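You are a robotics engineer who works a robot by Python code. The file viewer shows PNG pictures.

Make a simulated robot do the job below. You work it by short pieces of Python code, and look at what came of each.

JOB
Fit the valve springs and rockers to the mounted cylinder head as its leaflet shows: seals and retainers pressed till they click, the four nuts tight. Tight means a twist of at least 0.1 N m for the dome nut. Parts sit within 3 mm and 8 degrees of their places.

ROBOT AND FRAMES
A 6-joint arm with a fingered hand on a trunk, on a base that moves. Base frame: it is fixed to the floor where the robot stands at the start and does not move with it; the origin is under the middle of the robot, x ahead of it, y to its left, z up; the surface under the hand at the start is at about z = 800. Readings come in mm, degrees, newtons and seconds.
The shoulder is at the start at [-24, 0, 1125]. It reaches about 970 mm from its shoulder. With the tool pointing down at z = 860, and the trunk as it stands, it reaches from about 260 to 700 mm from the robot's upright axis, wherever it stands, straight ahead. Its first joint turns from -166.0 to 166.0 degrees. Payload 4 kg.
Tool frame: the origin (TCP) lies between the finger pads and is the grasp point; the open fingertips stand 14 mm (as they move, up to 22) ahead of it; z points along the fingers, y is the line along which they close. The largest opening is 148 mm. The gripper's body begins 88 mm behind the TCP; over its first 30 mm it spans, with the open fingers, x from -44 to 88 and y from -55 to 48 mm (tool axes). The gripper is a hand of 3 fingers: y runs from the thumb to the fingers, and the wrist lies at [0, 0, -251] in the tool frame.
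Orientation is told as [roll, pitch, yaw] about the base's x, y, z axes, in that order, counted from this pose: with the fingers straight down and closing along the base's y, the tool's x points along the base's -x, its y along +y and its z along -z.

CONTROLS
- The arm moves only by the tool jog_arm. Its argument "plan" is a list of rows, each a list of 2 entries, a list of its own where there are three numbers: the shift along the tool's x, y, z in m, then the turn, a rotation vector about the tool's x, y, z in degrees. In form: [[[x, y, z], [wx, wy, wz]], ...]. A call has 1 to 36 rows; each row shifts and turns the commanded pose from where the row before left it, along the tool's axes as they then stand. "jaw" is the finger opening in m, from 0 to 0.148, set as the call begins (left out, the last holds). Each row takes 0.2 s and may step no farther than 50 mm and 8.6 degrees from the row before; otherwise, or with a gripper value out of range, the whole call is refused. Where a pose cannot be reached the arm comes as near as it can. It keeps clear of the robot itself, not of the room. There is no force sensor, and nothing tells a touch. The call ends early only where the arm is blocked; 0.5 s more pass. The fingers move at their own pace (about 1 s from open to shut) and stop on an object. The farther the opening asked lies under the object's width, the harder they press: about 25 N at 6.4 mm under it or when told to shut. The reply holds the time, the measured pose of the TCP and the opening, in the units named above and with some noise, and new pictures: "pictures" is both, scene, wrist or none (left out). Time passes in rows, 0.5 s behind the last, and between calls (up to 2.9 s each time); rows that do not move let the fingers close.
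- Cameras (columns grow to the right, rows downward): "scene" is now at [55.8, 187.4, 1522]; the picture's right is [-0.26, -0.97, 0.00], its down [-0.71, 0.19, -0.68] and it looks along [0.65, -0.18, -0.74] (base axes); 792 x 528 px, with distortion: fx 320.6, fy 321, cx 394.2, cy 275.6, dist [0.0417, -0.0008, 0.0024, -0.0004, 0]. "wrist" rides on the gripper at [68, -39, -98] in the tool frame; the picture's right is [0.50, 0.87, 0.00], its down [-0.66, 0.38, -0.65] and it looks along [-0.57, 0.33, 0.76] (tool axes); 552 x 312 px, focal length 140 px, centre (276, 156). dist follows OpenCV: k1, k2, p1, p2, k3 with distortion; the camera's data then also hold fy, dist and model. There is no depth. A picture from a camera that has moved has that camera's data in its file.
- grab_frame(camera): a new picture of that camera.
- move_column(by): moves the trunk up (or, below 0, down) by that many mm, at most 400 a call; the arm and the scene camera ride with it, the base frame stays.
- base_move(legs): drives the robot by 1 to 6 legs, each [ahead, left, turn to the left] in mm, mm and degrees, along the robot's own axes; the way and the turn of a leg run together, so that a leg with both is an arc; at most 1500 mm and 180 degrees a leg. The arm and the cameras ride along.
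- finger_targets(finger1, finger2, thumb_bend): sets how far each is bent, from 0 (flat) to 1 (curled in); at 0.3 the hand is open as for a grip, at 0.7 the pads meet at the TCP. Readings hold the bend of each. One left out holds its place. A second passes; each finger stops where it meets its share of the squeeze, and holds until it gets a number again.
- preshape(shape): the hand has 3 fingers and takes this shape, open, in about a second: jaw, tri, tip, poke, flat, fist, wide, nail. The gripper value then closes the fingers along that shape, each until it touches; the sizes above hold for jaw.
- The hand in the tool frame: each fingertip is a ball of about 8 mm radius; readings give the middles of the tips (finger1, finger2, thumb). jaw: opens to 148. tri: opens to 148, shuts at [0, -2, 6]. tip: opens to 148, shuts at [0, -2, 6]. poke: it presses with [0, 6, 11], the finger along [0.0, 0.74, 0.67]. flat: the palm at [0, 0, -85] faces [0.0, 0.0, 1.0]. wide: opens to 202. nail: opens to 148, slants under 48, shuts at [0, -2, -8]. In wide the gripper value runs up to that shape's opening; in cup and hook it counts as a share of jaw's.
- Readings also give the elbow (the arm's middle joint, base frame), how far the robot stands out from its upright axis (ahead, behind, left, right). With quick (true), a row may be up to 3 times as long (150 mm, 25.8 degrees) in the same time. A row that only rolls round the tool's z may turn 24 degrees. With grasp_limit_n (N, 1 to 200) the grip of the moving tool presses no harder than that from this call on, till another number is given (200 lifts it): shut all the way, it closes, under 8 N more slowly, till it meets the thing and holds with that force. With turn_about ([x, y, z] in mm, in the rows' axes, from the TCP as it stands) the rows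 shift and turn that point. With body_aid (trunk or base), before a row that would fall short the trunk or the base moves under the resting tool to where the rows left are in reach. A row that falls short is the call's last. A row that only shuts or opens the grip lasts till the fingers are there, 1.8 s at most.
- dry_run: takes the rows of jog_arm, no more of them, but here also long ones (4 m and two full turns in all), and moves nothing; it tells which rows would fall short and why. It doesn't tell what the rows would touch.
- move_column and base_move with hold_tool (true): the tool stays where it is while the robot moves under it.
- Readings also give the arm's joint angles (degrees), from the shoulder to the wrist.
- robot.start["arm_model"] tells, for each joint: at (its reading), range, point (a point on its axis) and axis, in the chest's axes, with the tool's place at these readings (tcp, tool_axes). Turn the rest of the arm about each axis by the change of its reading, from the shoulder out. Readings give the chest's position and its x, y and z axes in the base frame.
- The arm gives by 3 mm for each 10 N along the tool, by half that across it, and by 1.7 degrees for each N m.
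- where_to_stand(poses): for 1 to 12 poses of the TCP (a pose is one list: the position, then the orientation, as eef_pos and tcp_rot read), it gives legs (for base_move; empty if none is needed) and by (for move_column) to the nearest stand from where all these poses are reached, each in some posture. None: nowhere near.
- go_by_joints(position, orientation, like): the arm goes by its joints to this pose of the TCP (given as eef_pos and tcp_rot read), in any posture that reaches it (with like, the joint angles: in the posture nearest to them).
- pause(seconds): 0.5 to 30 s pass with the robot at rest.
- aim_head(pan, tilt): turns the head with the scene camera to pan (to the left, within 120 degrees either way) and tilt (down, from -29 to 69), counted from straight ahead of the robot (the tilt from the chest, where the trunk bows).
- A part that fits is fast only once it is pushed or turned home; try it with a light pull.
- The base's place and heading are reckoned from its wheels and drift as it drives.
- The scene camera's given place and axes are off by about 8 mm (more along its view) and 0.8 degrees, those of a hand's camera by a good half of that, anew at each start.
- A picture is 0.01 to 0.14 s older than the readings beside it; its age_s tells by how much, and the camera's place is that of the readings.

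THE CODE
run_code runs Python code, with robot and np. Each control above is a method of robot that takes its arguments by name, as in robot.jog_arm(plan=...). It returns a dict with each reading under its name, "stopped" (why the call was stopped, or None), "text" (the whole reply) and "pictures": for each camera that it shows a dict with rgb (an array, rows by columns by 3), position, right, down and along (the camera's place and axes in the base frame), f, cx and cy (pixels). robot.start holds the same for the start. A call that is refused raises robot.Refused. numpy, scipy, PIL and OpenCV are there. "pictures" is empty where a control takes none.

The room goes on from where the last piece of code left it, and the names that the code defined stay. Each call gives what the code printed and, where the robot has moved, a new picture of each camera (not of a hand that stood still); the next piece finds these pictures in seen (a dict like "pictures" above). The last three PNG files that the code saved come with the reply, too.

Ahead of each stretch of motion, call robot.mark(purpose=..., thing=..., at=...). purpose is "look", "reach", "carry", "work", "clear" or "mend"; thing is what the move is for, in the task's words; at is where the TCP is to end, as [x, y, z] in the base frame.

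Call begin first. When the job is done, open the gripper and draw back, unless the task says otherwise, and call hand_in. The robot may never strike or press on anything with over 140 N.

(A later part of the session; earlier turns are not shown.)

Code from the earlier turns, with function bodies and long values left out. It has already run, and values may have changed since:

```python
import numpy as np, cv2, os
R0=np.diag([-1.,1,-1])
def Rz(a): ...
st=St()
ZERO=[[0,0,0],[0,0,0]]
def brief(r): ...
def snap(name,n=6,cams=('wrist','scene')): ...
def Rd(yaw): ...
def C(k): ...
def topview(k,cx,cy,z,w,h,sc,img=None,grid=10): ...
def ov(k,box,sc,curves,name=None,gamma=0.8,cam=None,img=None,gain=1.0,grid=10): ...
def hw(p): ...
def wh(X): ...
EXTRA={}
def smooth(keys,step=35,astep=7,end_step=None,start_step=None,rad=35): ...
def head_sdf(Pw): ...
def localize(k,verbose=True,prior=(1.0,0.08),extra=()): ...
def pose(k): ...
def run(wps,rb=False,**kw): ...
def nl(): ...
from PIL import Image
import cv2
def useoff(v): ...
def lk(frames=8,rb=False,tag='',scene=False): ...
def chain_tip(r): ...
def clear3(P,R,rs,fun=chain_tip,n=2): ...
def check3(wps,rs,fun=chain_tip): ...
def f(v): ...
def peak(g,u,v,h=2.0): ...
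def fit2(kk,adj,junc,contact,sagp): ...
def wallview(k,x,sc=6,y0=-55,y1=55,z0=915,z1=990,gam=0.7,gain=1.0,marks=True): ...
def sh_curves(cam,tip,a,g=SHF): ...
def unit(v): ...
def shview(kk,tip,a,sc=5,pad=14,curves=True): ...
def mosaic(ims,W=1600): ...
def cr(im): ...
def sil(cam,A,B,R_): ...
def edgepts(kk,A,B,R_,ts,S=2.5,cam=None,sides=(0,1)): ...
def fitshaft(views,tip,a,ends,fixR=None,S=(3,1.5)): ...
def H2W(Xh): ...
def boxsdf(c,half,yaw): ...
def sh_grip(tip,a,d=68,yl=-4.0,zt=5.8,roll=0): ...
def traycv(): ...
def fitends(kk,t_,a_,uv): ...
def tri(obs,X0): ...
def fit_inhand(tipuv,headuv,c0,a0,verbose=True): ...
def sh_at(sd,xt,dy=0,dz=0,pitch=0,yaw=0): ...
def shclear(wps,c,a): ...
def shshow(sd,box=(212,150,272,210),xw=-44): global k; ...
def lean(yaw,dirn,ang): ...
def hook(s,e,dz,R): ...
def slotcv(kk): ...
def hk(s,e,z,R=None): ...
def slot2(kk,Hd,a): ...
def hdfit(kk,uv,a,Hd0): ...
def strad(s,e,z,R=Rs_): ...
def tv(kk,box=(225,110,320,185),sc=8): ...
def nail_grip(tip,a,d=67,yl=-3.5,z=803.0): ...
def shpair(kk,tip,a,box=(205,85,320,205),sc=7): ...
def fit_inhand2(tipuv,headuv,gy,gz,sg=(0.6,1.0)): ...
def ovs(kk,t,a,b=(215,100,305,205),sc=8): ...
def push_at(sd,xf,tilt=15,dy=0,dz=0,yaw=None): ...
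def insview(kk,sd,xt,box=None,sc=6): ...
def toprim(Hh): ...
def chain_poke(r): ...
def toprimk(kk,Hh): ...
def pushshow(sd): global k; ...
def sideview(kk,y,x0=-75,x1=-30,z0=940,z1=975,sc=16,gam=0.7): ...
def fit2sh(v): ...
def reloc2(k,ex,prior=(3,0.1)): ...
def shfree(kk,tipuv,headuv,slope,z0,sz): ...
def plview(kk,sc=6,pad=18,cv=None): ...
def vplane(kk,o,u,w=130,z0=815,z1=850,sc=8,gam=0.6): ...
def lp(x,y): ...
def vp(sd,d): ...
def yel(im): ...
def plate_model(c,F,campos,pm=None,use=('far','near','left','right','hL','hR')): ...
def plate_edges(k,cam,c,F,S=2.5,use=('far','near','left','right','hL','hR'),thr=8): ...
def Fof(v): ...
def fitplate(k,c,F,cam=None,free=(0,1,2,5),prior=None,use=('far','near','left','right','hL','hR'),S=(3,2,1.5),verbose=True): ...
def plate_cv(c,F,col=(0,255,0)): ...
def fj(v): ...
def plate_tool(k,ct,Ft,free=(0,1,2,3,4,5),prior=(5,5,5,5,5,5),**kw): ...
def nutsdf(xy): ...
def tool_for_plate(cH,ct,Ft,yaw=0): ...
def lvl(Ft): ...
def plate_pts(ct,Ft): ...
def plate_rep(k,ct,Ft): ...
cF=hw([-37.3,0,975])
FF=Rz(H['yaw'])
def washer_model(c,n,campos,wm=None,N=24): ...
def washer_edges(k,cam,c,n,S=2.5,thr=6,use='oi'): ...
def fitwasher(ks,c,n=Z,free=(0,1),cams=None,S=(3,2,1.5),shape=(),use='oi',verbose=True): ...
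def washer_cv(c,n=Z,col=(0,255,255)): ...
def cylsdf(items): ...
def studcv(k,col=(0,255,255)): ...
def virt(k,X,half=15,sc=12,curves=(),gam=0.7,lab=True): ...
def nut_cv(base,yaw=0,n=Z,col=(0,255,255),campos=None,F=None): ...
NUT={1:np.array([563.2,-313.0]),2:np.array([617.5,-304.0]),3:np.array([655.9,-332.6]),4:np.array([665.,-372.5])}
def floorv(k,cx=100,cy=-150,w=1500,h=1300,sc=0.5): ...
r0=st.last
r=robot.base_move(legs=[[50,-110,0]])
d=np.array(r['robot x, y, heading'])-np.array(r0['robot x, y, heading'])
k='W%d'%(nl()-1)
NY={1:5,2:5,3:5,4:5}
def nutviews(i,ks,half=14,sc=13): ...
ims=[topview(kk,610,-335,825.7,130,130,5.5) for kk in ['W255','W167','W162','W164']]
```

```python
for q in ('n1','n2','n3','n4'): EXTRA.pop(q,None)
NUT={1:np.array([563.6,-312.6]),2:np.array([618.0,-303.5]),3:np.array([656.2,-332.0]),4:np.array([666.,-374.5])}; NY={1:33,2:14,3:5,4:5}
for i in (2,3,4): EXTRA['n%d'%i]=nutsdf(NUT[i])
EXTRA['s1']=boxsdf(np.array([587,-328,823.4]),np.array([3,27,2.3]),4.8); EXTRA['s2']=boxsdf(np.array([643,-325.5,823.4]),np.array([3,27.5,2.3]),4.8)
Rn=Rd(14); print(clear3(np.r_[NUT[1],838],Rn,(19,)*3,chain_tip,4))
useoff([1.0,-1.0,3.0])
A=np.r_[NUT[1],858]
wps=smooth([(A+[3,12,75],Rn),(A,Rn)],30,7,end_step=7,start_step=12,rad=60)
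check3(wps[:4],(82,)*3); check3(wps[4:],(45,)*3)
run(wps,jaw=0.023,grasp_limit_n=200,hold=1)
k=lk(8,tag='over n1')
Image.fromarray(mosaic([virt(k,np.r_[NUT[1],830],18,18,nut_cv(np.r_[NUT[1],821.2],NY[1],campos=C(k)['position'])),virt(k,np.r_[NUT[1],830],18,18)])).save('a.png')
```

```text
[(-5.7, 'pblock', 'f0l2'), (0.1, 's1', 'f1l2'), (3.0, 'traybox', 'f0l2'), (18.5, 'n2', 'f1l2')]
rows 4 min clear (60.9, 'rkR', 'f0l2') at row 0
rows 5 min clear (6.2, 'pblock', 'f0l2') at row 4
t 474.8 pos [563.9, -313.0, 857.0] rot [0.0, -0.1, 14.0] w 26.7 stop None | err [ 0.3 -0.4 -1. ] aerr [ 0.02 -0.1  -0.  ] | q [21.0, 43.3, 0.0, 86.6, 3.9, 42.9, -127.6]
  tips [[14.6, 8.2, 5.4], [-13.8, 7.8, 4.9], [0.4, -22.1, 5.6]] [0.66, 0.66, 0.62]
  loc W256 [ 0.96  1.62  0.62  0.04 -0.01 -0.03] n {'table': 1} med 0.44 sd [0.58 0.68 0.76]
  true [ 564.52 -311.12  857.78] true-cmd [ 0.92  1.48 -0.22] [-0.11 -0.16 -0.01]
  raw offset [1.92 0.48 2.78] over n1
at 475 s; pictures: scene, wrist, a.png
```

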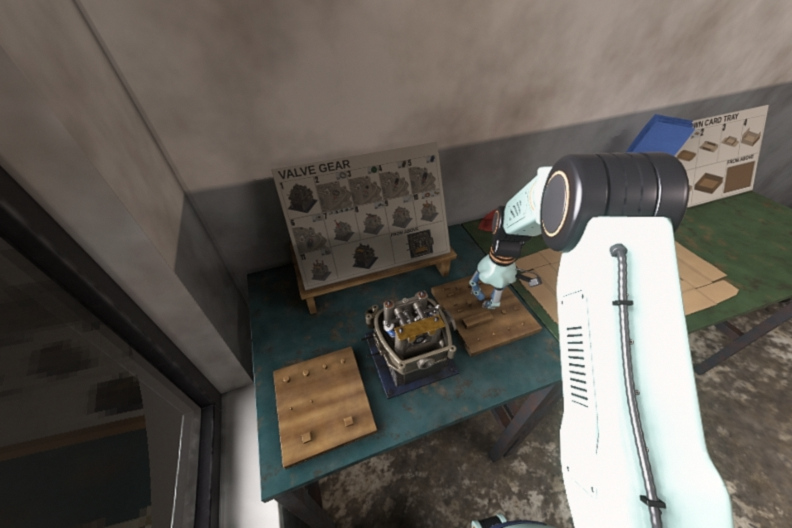

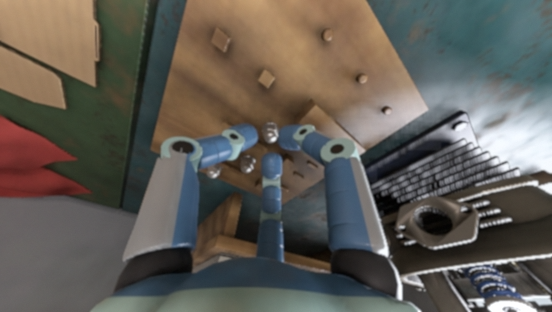

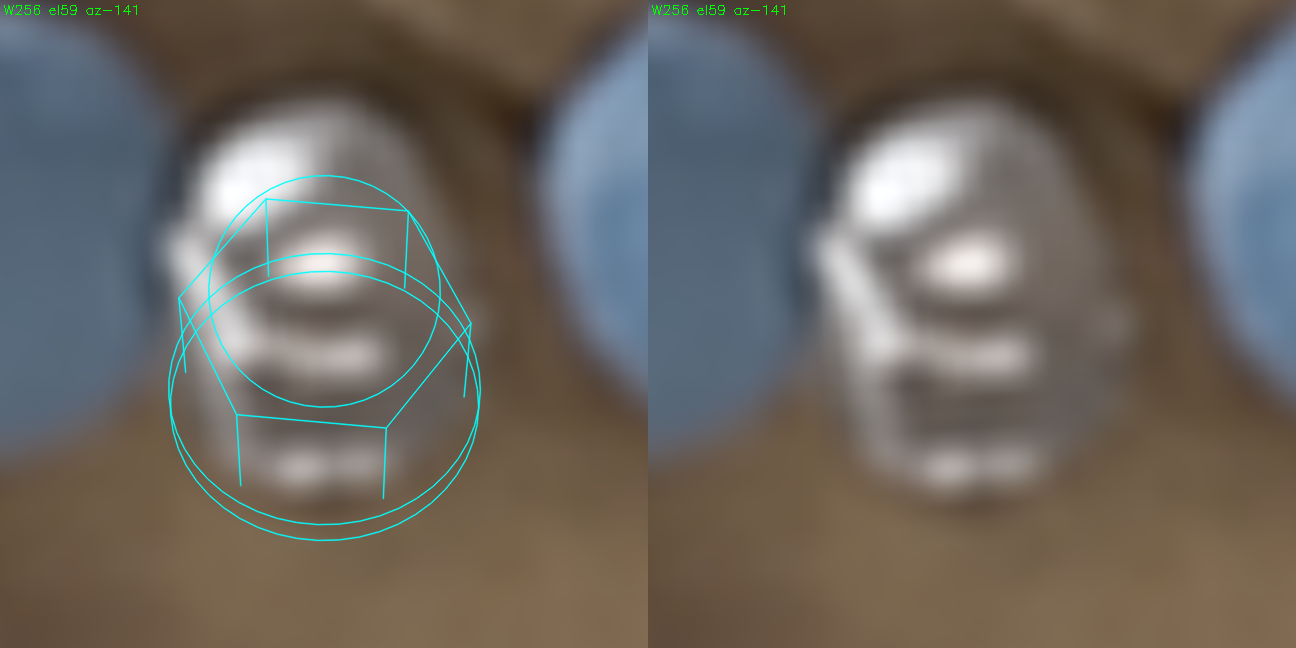

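```python
ims=[topview(kk,530,-320,826,200,180,3.6) for kk in ['W256','W255','W254','W217']]
Image.fromarray(mosaic(ims,1460)).save('a.png')
```

```text
at 475 s; pictures: a.png
```

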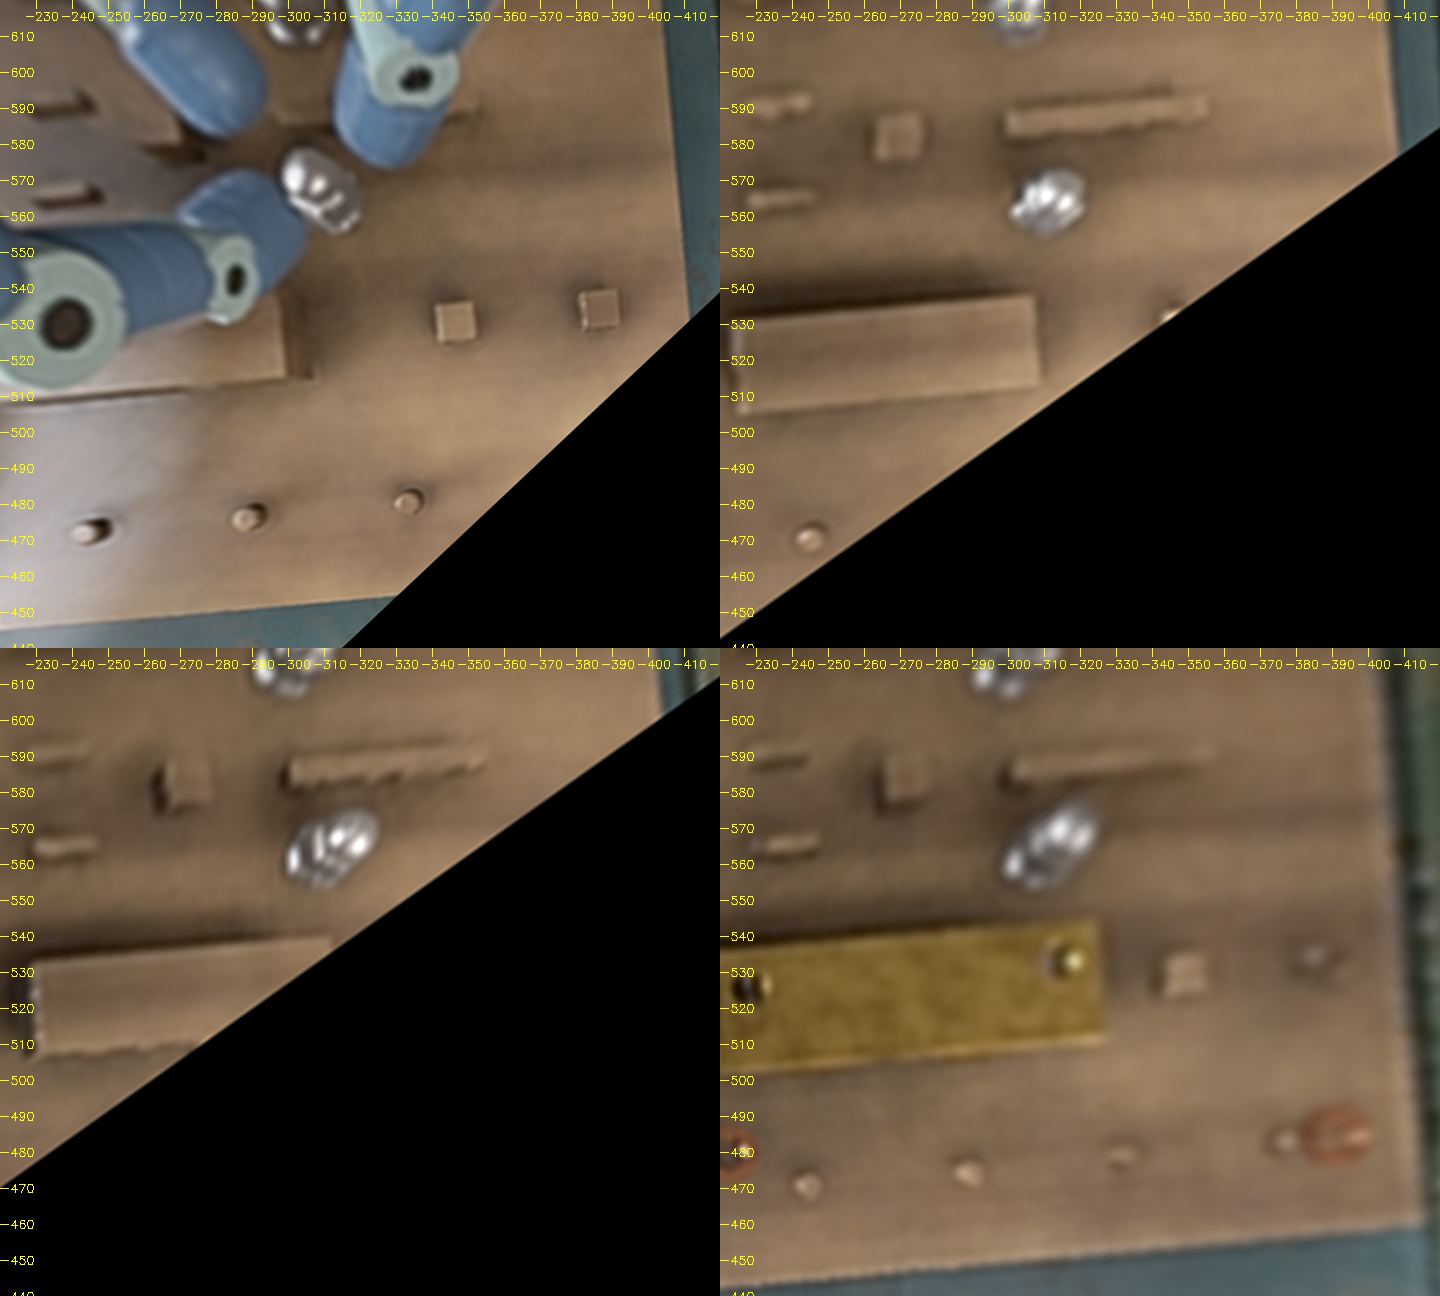

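```python
def cen(k,X,h=7,sc=8):
    return topview(k,X[0],X[1],X[2],2*h,2*h,sc*2,grid=5)
LT={'P1':[470.8,-244.3,826],'P2':[474.5,-288.6,826],'P3':[478.2,-333,826],'A':[529.5,-347,826],'B':[532.7,-386.5,826],'C':[582,-269.5,828]}
rows_=[]
for nm,X in LT.items():
    row=[]
    for kk in ['W256','W242','W250','W217','W255','W219']:
        a=topview(kk,X[0],X[1],X[2],20,20,12,grid=5); cv2.drawMarker(a,(120,120),(0,255,255),cv2.MARKER_CROSS,9,1); cv2.putText(a,nm+' '+kk,(130,230),0,0.5,(0,255,0),1); row.append(a)
    rows_+=row
Image.fromarray(mosaic(rows_,1440)).save('a.png')
```

```text
at 475 s; pictures: a.png
```

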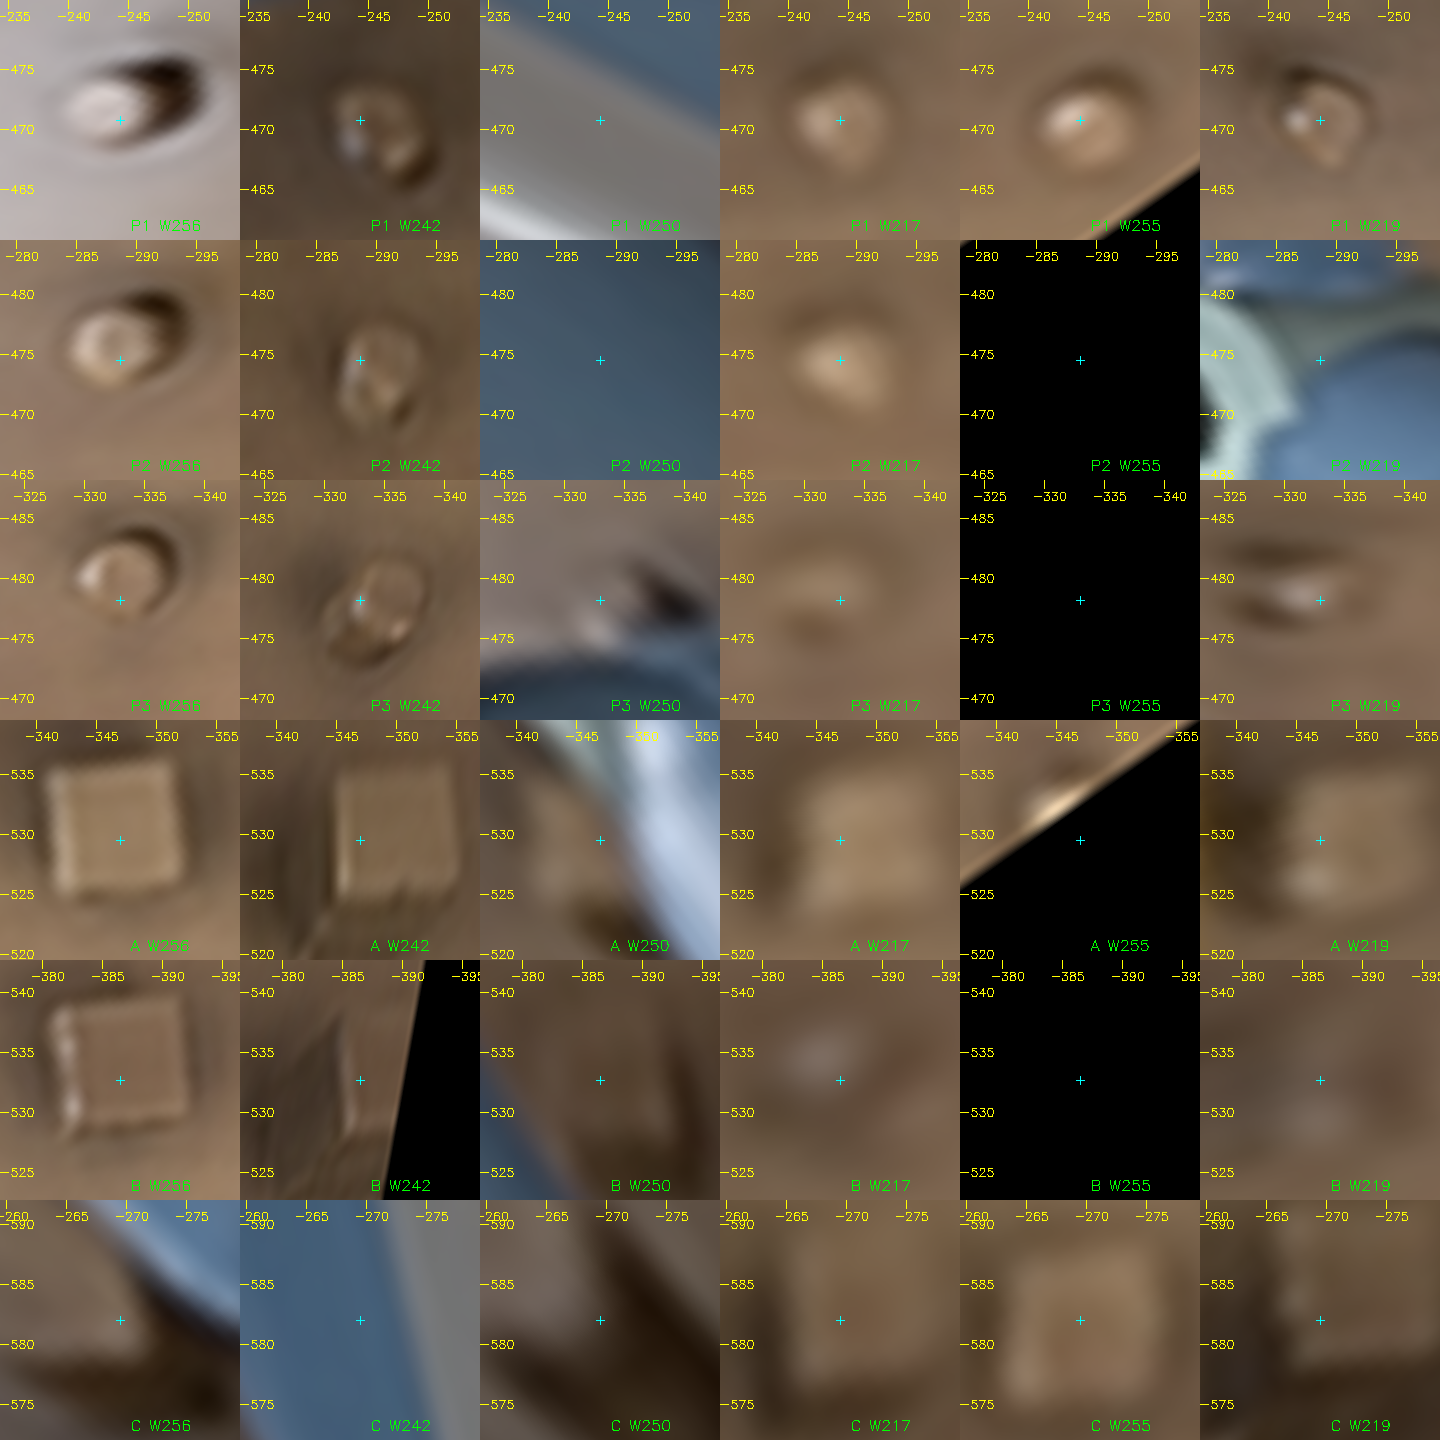

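```python
Rn=Rd(52); P0=st.P.copy(); T=P0+[2.2,1.0,-11.5]
wps=smooth([(T+[0,0,4],Rn),(T,Rn)],6,7.6,rad=3)
run(wps)
k=lk(8,tag='at dome n1'); P,R=pose(k)
def nut_here(k,zbase,guess,yaw):
    return mosaic([virt(k,np.r_[guess,zbase+9],18,18,nut_cv(np.r_[guess,zbase],yaw,campos=C(k)['position'])),virt(k,np.r_[guess,zbase+9],18,18)])
Image.fromarray(nut_here(k,821.2,P[:2],35)).save('a.png')
```

```text
t 476.4 pos [565.2, -311.7, 846.1] rot [0.1, 0.0, 52.2] w 24.6 stop None | err [-0.6 -0.1 -0.4] aerr [0.06 0.08 0.2 ] | q [20.7, 44.8, 0.0, 85.8, 4.0, 42.3, -165.8]
  tips [[17.0, 10.5, 5.5], [-16.4, 9.4, 6.2], [0.3, -19.8, 6.1]] [0.64, 0.64, 0.63]
  loc W257 [-2.15  1.6  -0.05 -0.06 -0.   -0.1 ] n {'table': 40} med 0.46 sd [0.4  0.29 0.38]
  true [ 566.12 -309.84  846.01] true-cmd [ 0.32  1.76 -0.49] [-0.06 -0.05  0.22]
  raw offset [1.32 0.76 2.51] at dome n1
at 476 s; pictures: scene, wrist, a.png
```

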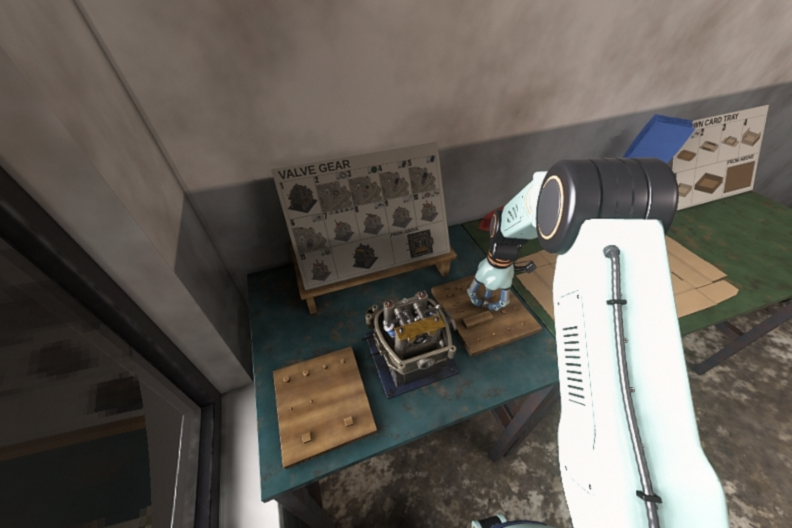

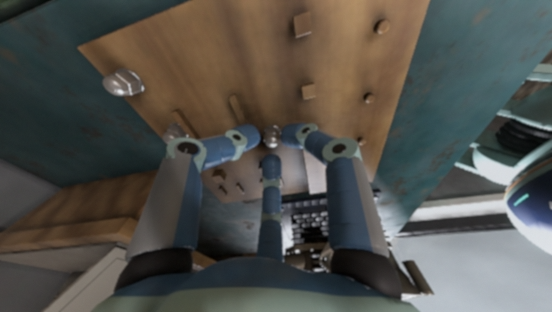

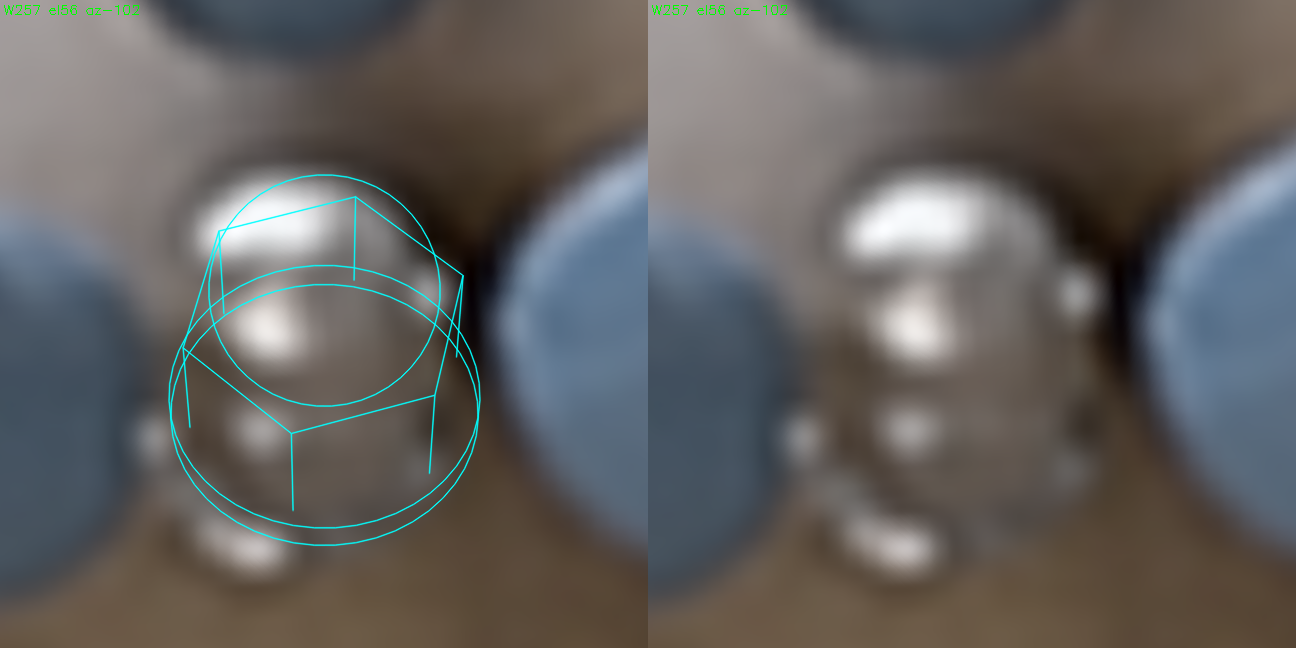

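```python
P0=st.P.copy(); T=P0+[-1.3,-0.1,-8.3]
run([(P0+[-1.3,-0.1,-3],Rn,50),(T+[0,0,2],Rn,50),(T,Rn,50)])
r=robot.jog_arm(plan=[ZERO],jaw=0.0,grasp_limit_n=8); st.last=r; brief(r); print(r['fingertips'],r['bend'])
k=lk(8,tag='n1 pinched'); P,R=pose(k)
Image.fromarray(nut_here(k,821.2,P[:2],35)).save('a.png')
```

```text
t 477.2 pos [563.9, -311.9, 838.8] rot [0.0, 0.0, 52.1] w 24.6 stop None | err [-0.6 -0.2  0.6] aerr [ 0.  -0.   0.1] | q [20.8, 45.4, 0.0, 86.1, 4.1, 41.4, -165.8]
  tips [[17.0, 10.5, 5.5], [-16.4, 9.4, 6.2], [-0.9, -18.5, 5.3]] [0.64, 0.64, 0.63]
t 478.3 pos [565.8, -310.6, 836.8] rot [0.1, 0.0, 52.1] w 9.5 stop None | err [ 1.3  1.1 -1.4] aerr [0.06 0.08 0.1 ] | q [20.8, 45.5, 0.0, 86.0, 4.1, 41.4, -165.8]
[[10.9, 7.1, 5.9], [-11.7, 8.1, 6.1], [0.1, -11.5, 5.4]] [0.67, 0.67, 0.68]
  loc W258 [-1.35  0.61 -0.33 -0.01 -0.01 -0.04] n {'table': 42} med 0.38 sd [0.37 0.25 0.35]
  true [ 564.   -310.79  837.64] true-cmd [-0.5   0.91 -0.56] [-0.05 -0.05  0.31]
  raw offset [ 0.5  -0.09  2.44] n1 pinched
at 478 s; pictures: scene, wrist, a.png
```

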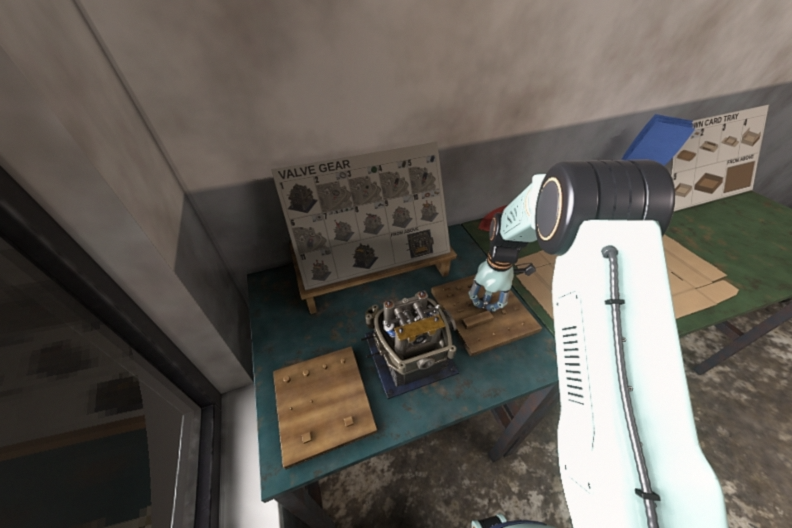

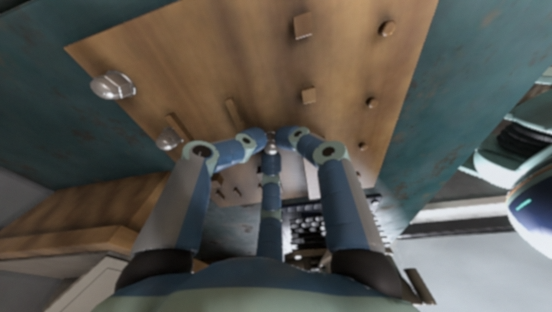

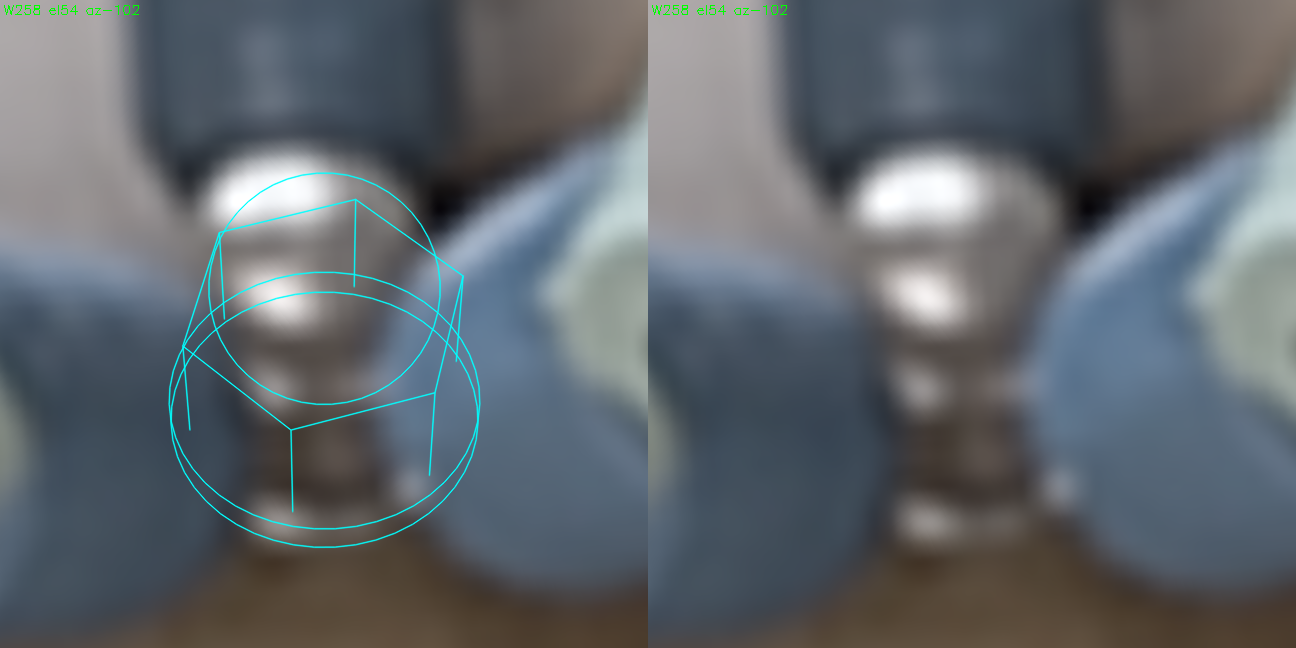

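```python
robot.mark(purpose='carry',thing='dome nut 1',at=list(hw([37.3,40.4,996])))
P0=st.P.copy()
r=run([(P0+[0,0,5],Rn,50),(P0+[0,0,13],Rn,50),(P0+[0,0,22],Rn,50)])
k=lk(8,tag='n1 lifted'); P,R=pose(k)
def tvirt(k,base,yaw=None,tilt=(0,0),half=16,sc=20,cv=True,extra=()):
    """view of a held nut; base in tool frame"""
    P,R=pose(k); b=P+R@np.array(base,float); F=R@Fof([tilt[0],tilt[1],0])@R0@Rz(yaw or 0)
    return virt(k,P+R@[0,0,8],half,sc,(nut_cv(b,F=F,campos=C(k)['position']) if cv else [])+list(extra))
bn=np.array([-0.8,1.5,16.4])
Image.fromarray(mosaic([tvirt(k,bn,-10),tvirt(k,bn,cv=False),tvirt('W258',bn,-10),tvirt('W258',bn,cv=False)])).save('a.png')
```

```text
t 479.3 pos [565.3, -309.1, 859.3] rot [0.0, 0.0, 52.1] w 9.9 stop None | err [ 0.8  2.6 -0.9] aerr [ 0.  -0.   0.1] | q [20.8, 43.1, 0.0, 86.4, 3.9, 43.3, -165.6]
  tips [[10.9, 7.1, 5.9], [-10.6, 7.2, 5.5], [0.1, -11.5, 5.4]] [0.68, 0.67, 0.67]
  loc W259 [-0.96  0.37 -0.31 -0.04 -0.09 -0.07] n {'table': 51} med 0.4 sd [0.37 0.2  0.14]
  true [ 564.77 -310.05  859.3 ] true-cmd [ 0.27  1.65 -0.9 ] [-0.12 -0.19  0.27]
  raw offset [1.27 0.65 2.1 ] n1 lifted
at 479 s; pictures: scene, wrist, a.png
```

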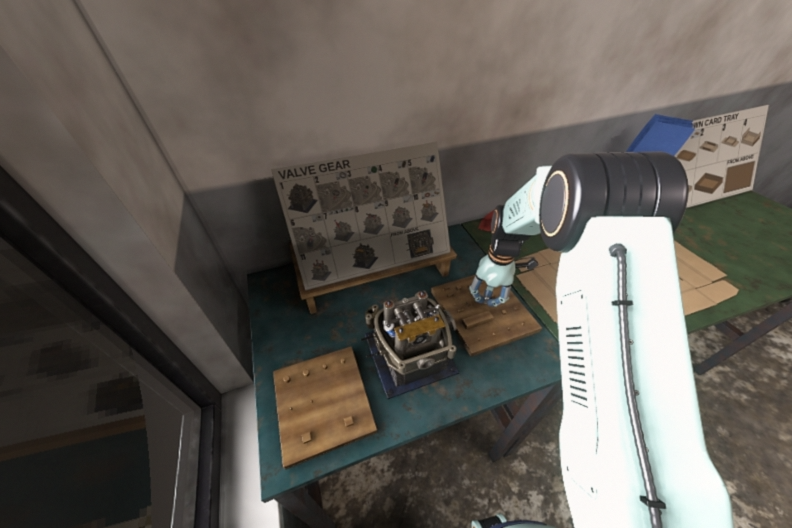

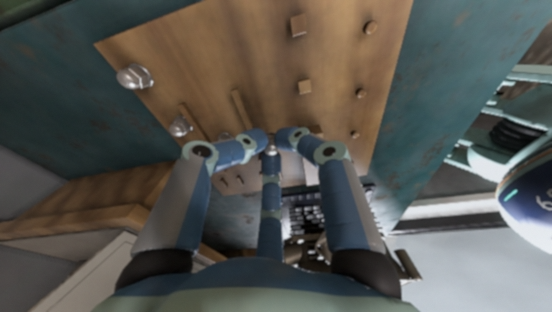

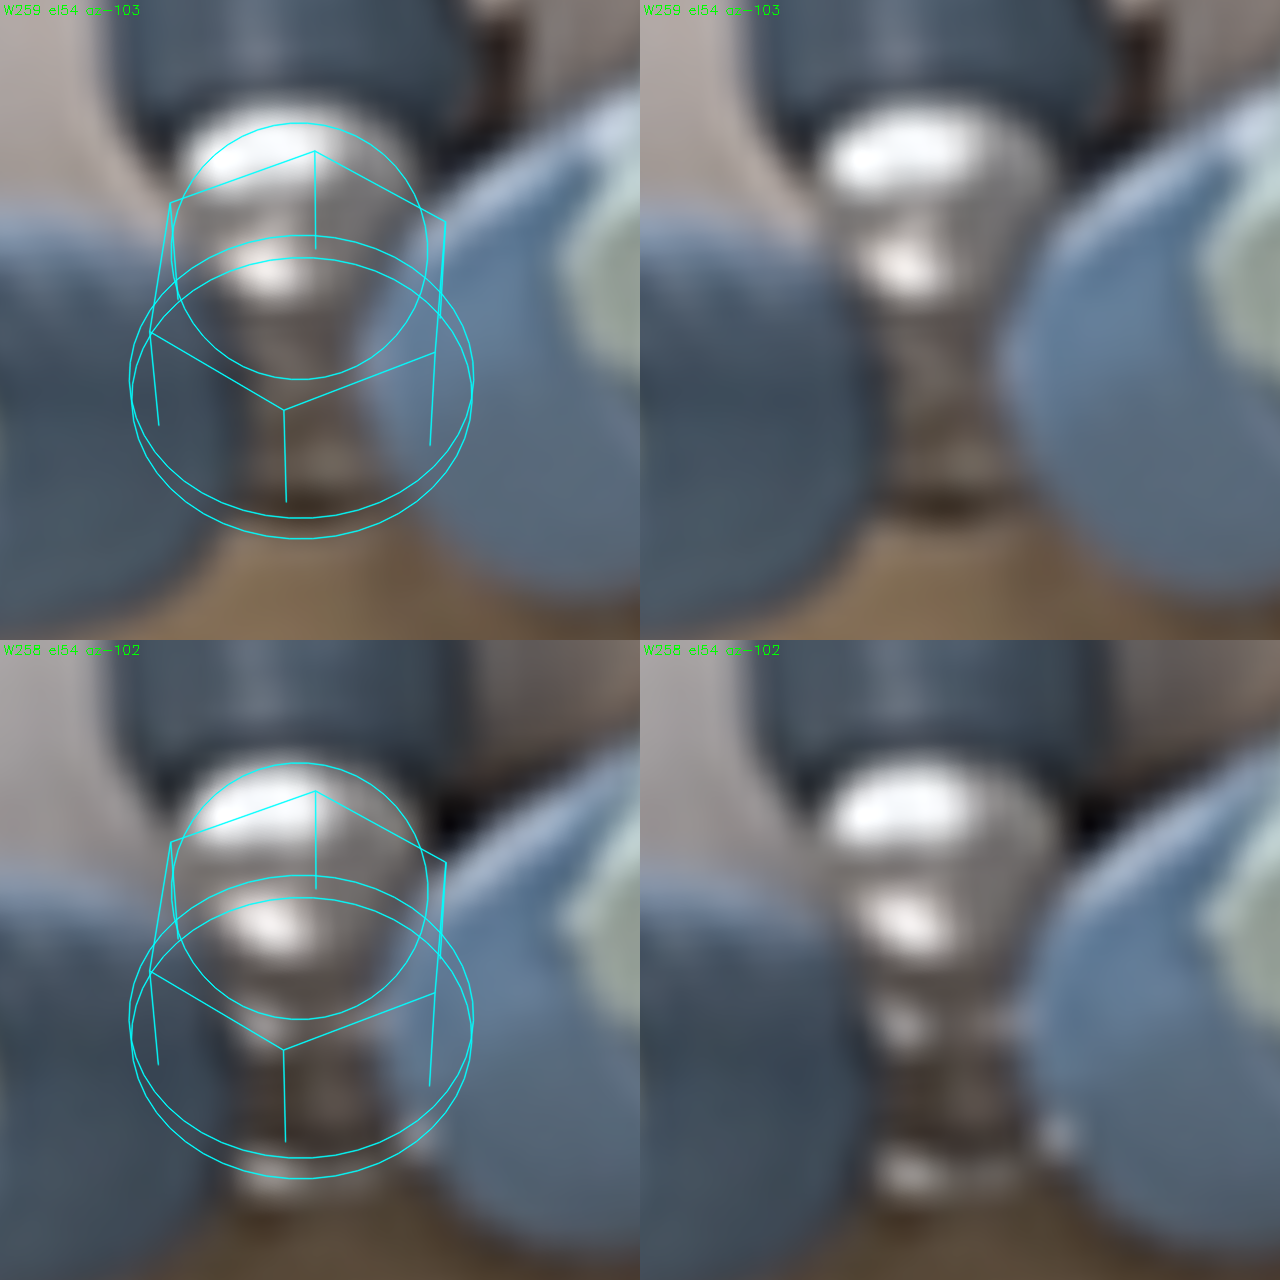

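```python
bn=np.array([-1.2,1.8,16.2])
SNR=hw([-37.3,-40.4,0]); SNL=hw([-37.3,40.4,0])
Rs=Rd(70); useoff([1.5,-1.5,2.5])
T=SNR+[0,0,988]-Rs@bn; print(T)
robot.mark(purpose='carry',thing='dome nut 1',at=list(T-[0,0,8]))
keys=[(np.array([550,-295,930.]),None),(np.array([492,-205,1025.]),None),(T+[4,-20,20],Rs),(T,Rs)]
wps=smooth(keys,34,7,end_step=5,start_step=12,rad=60)
check3(wps[:-1],(13,)*3)
print([round(min(float(v[0]) for v in head_sdf((w[0]+w[1]@bn)[None]).values()),0) for w in wps])
r=run(wps)
k=lk(8,tag='n1 over stud',scene=True); P,R=pose(k); print('nut base H',wh((P+R@bn)[None]))
Image.fromarray(mosaic([tvirt(k,bn,-10,half=20,sc=18,extra=studcv(k,(0,255,0))),tvirt(k,bn,cv=False,half=20,sc=18)])).save('a.png')
Image.fromarray(ov(k,(150,20,420,230),5.5,plate_cv(cF,FF)+studcv(k),grid=10,gamma=0.7)).save('b.png')
```

```text
[ 459.29 -113.81 1004.2 ]
rows 12 min clear (12.2, 'stud', 'f1l2') at row 11
[30.0, 45.0, 71.0, 95.0, 91.0, 87.0, 82.0, 65.0, 48.0, 31.0, 18.0, 10.0, 6.0]
t 482.4 pos [458.1, -112.7, 1003.6] rot [-0.2, 0.0, 70.4] w 10.6 stop None | err [-1.19  1.11 -0.6 ] aerr [-0.07 -0.19  0.4 ] | q [0.8, 11.4, 0.0, 115.0, 0.1, 45.8, -161.1]
  tips [[11.2, 5.9, 6.2], [-11.4, 6.9, 5.1], [0.1, -11.5, 5.4]] [0.68, 0.68, 0.67]
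  loc W260 [ 0.62 -0.55 -0.61  0.1  -0.   -0.07] n {'rim': 2, 'table': 9, 'leaf': 35} med 0.16 sd [0.37 0.26 0.26]
  true [ 459.29 -113.35 1004.6 ] true-cmd [0.01 0.47 0.4 ] [ 0.04 -0.3   0.26]
  raw offset [ 1.51 -1.03  2.9 ] n1 over stud
nut base H [[-37.18 -39.93 988.4 ]]
at 482 s; pictures: scene, wrist, a.png, b.png
```

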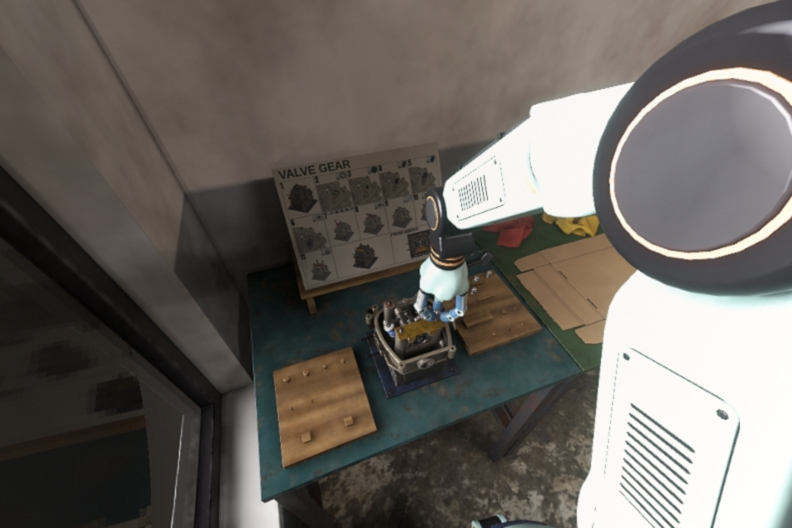

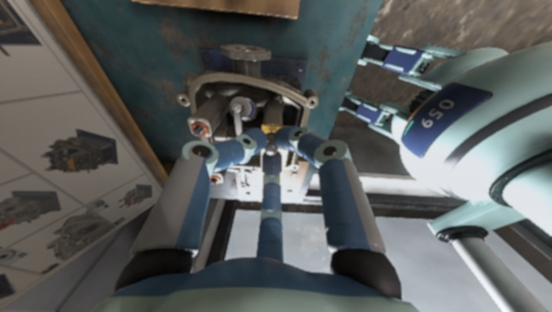

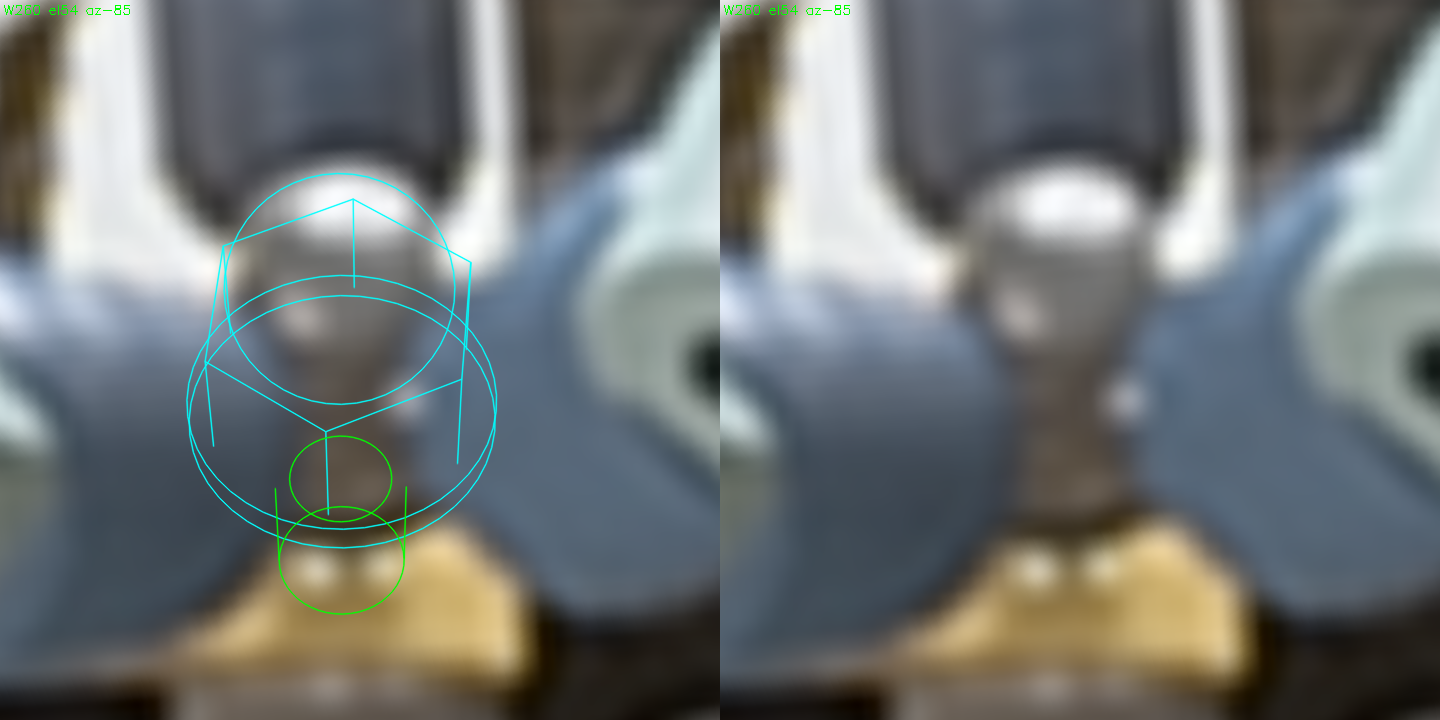

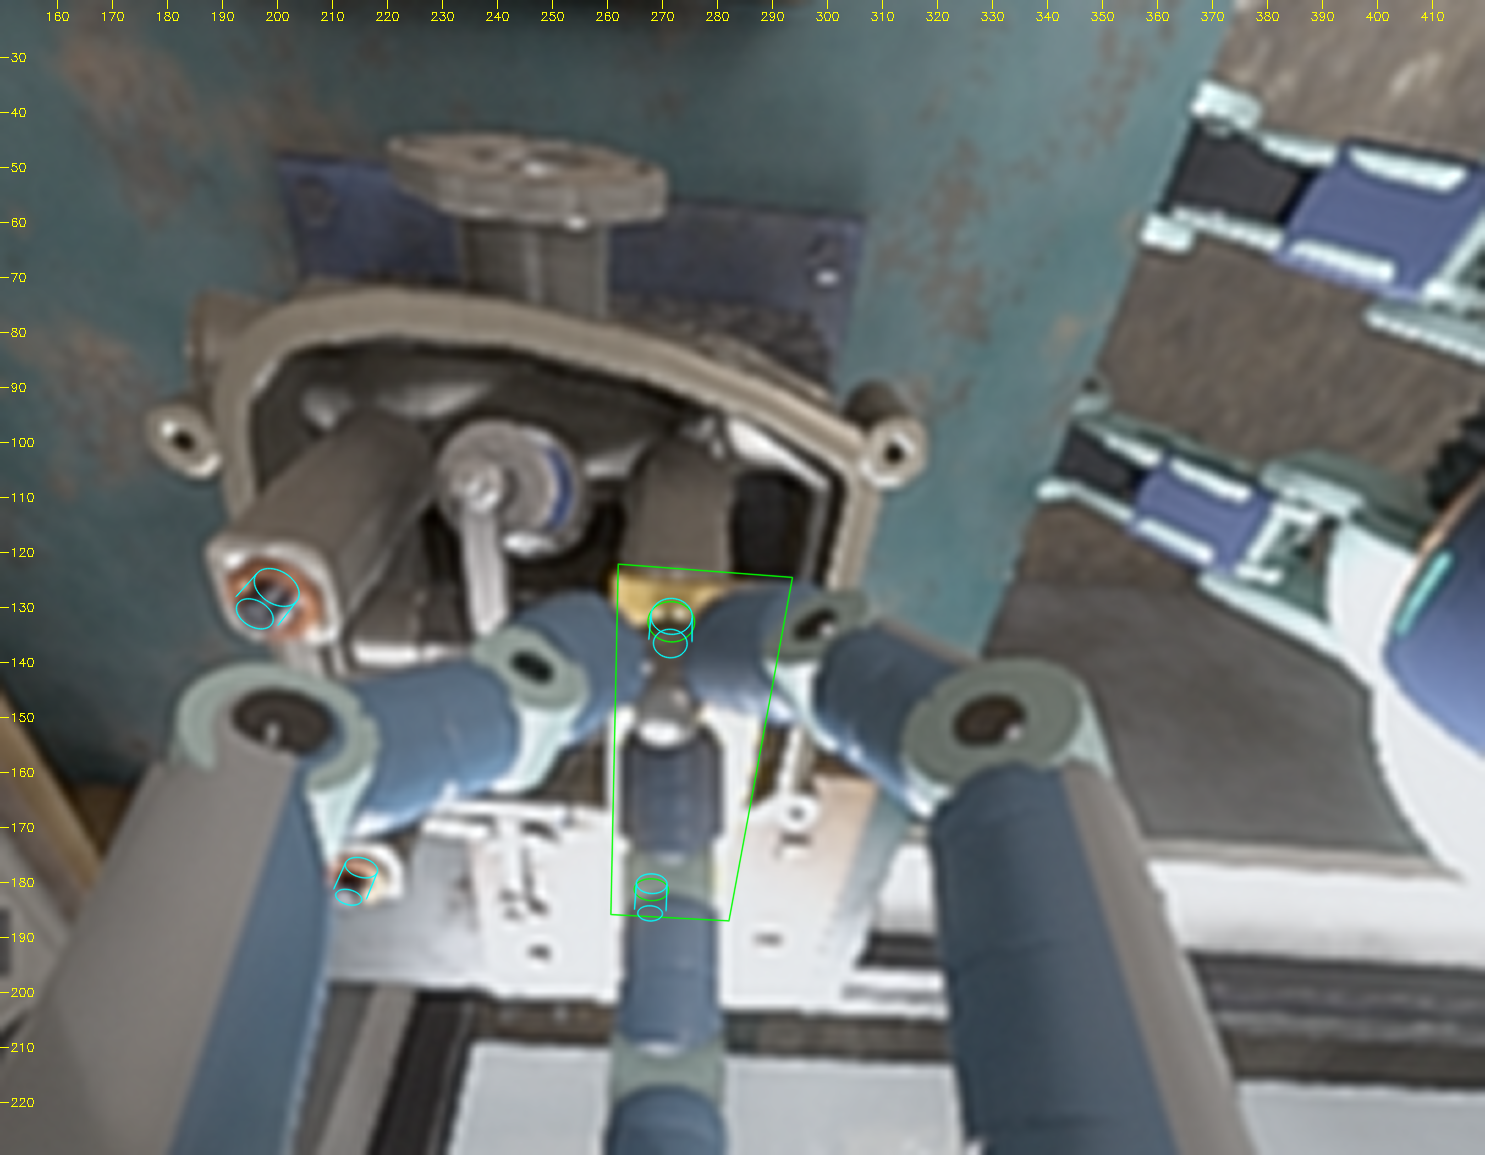

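```python
bn=np.array([-0.9,1.2,15.6])
P0=st.P.copy()
r=run([(P0+[-0.3,0,-3],Rs,50),(P0+[-0.3,0,-5.5],Rs,50),(P0+[-0.3,0,-8],Rs,50)])
k=lk(8,tag='n1 on stud'); P,R=pose(k); print('nut base H',wh((P+R@bn)[None]))
Image.fromarray(mosaic([tvirt(k,bn,-10,half=20,sc=18,extra=studcv(k,(0,255,0))),tvirt(k,bn,cv=False,half=20,sc=18)])).save('a.png')
```

```text
t 483.3 pos [457.1, -112.7, 997.5] rot [-0.3, -0.1, 70.4] w 11.1 stop None | err [-1.89  1.11  1.3 ] aerr [-0.01 -0.32  0.4 ] | q [0.9, 12.0, 0.0, 115.4, 0.2, 44.6, -161.2]
  tips [[10.7, 5.6, 5.1], [-11.4, 6.9, 5.1], [0.4, -12.9, 4.8]] [0.68, 0.68, 0.67]
  loc W261 [ 0.11  0.15 -0.05  0.15 -0.01 -0.13] n {'rim': 1, 'table': 8, 'leaf': 31} med 0.17 sd [0.4  0.27 0.28]
  true [ 459.07 -112.93  998.43] true-cmd [0.09 0.89 2.23] [ 0.12 -0.41  0.25]
  raw offset [ 1.59 -0.61  4.73] n1 on stud
nut base H [[-36.91 -40.   982.83]]
at 483 s; pictures: scene, wrist, a.png
```

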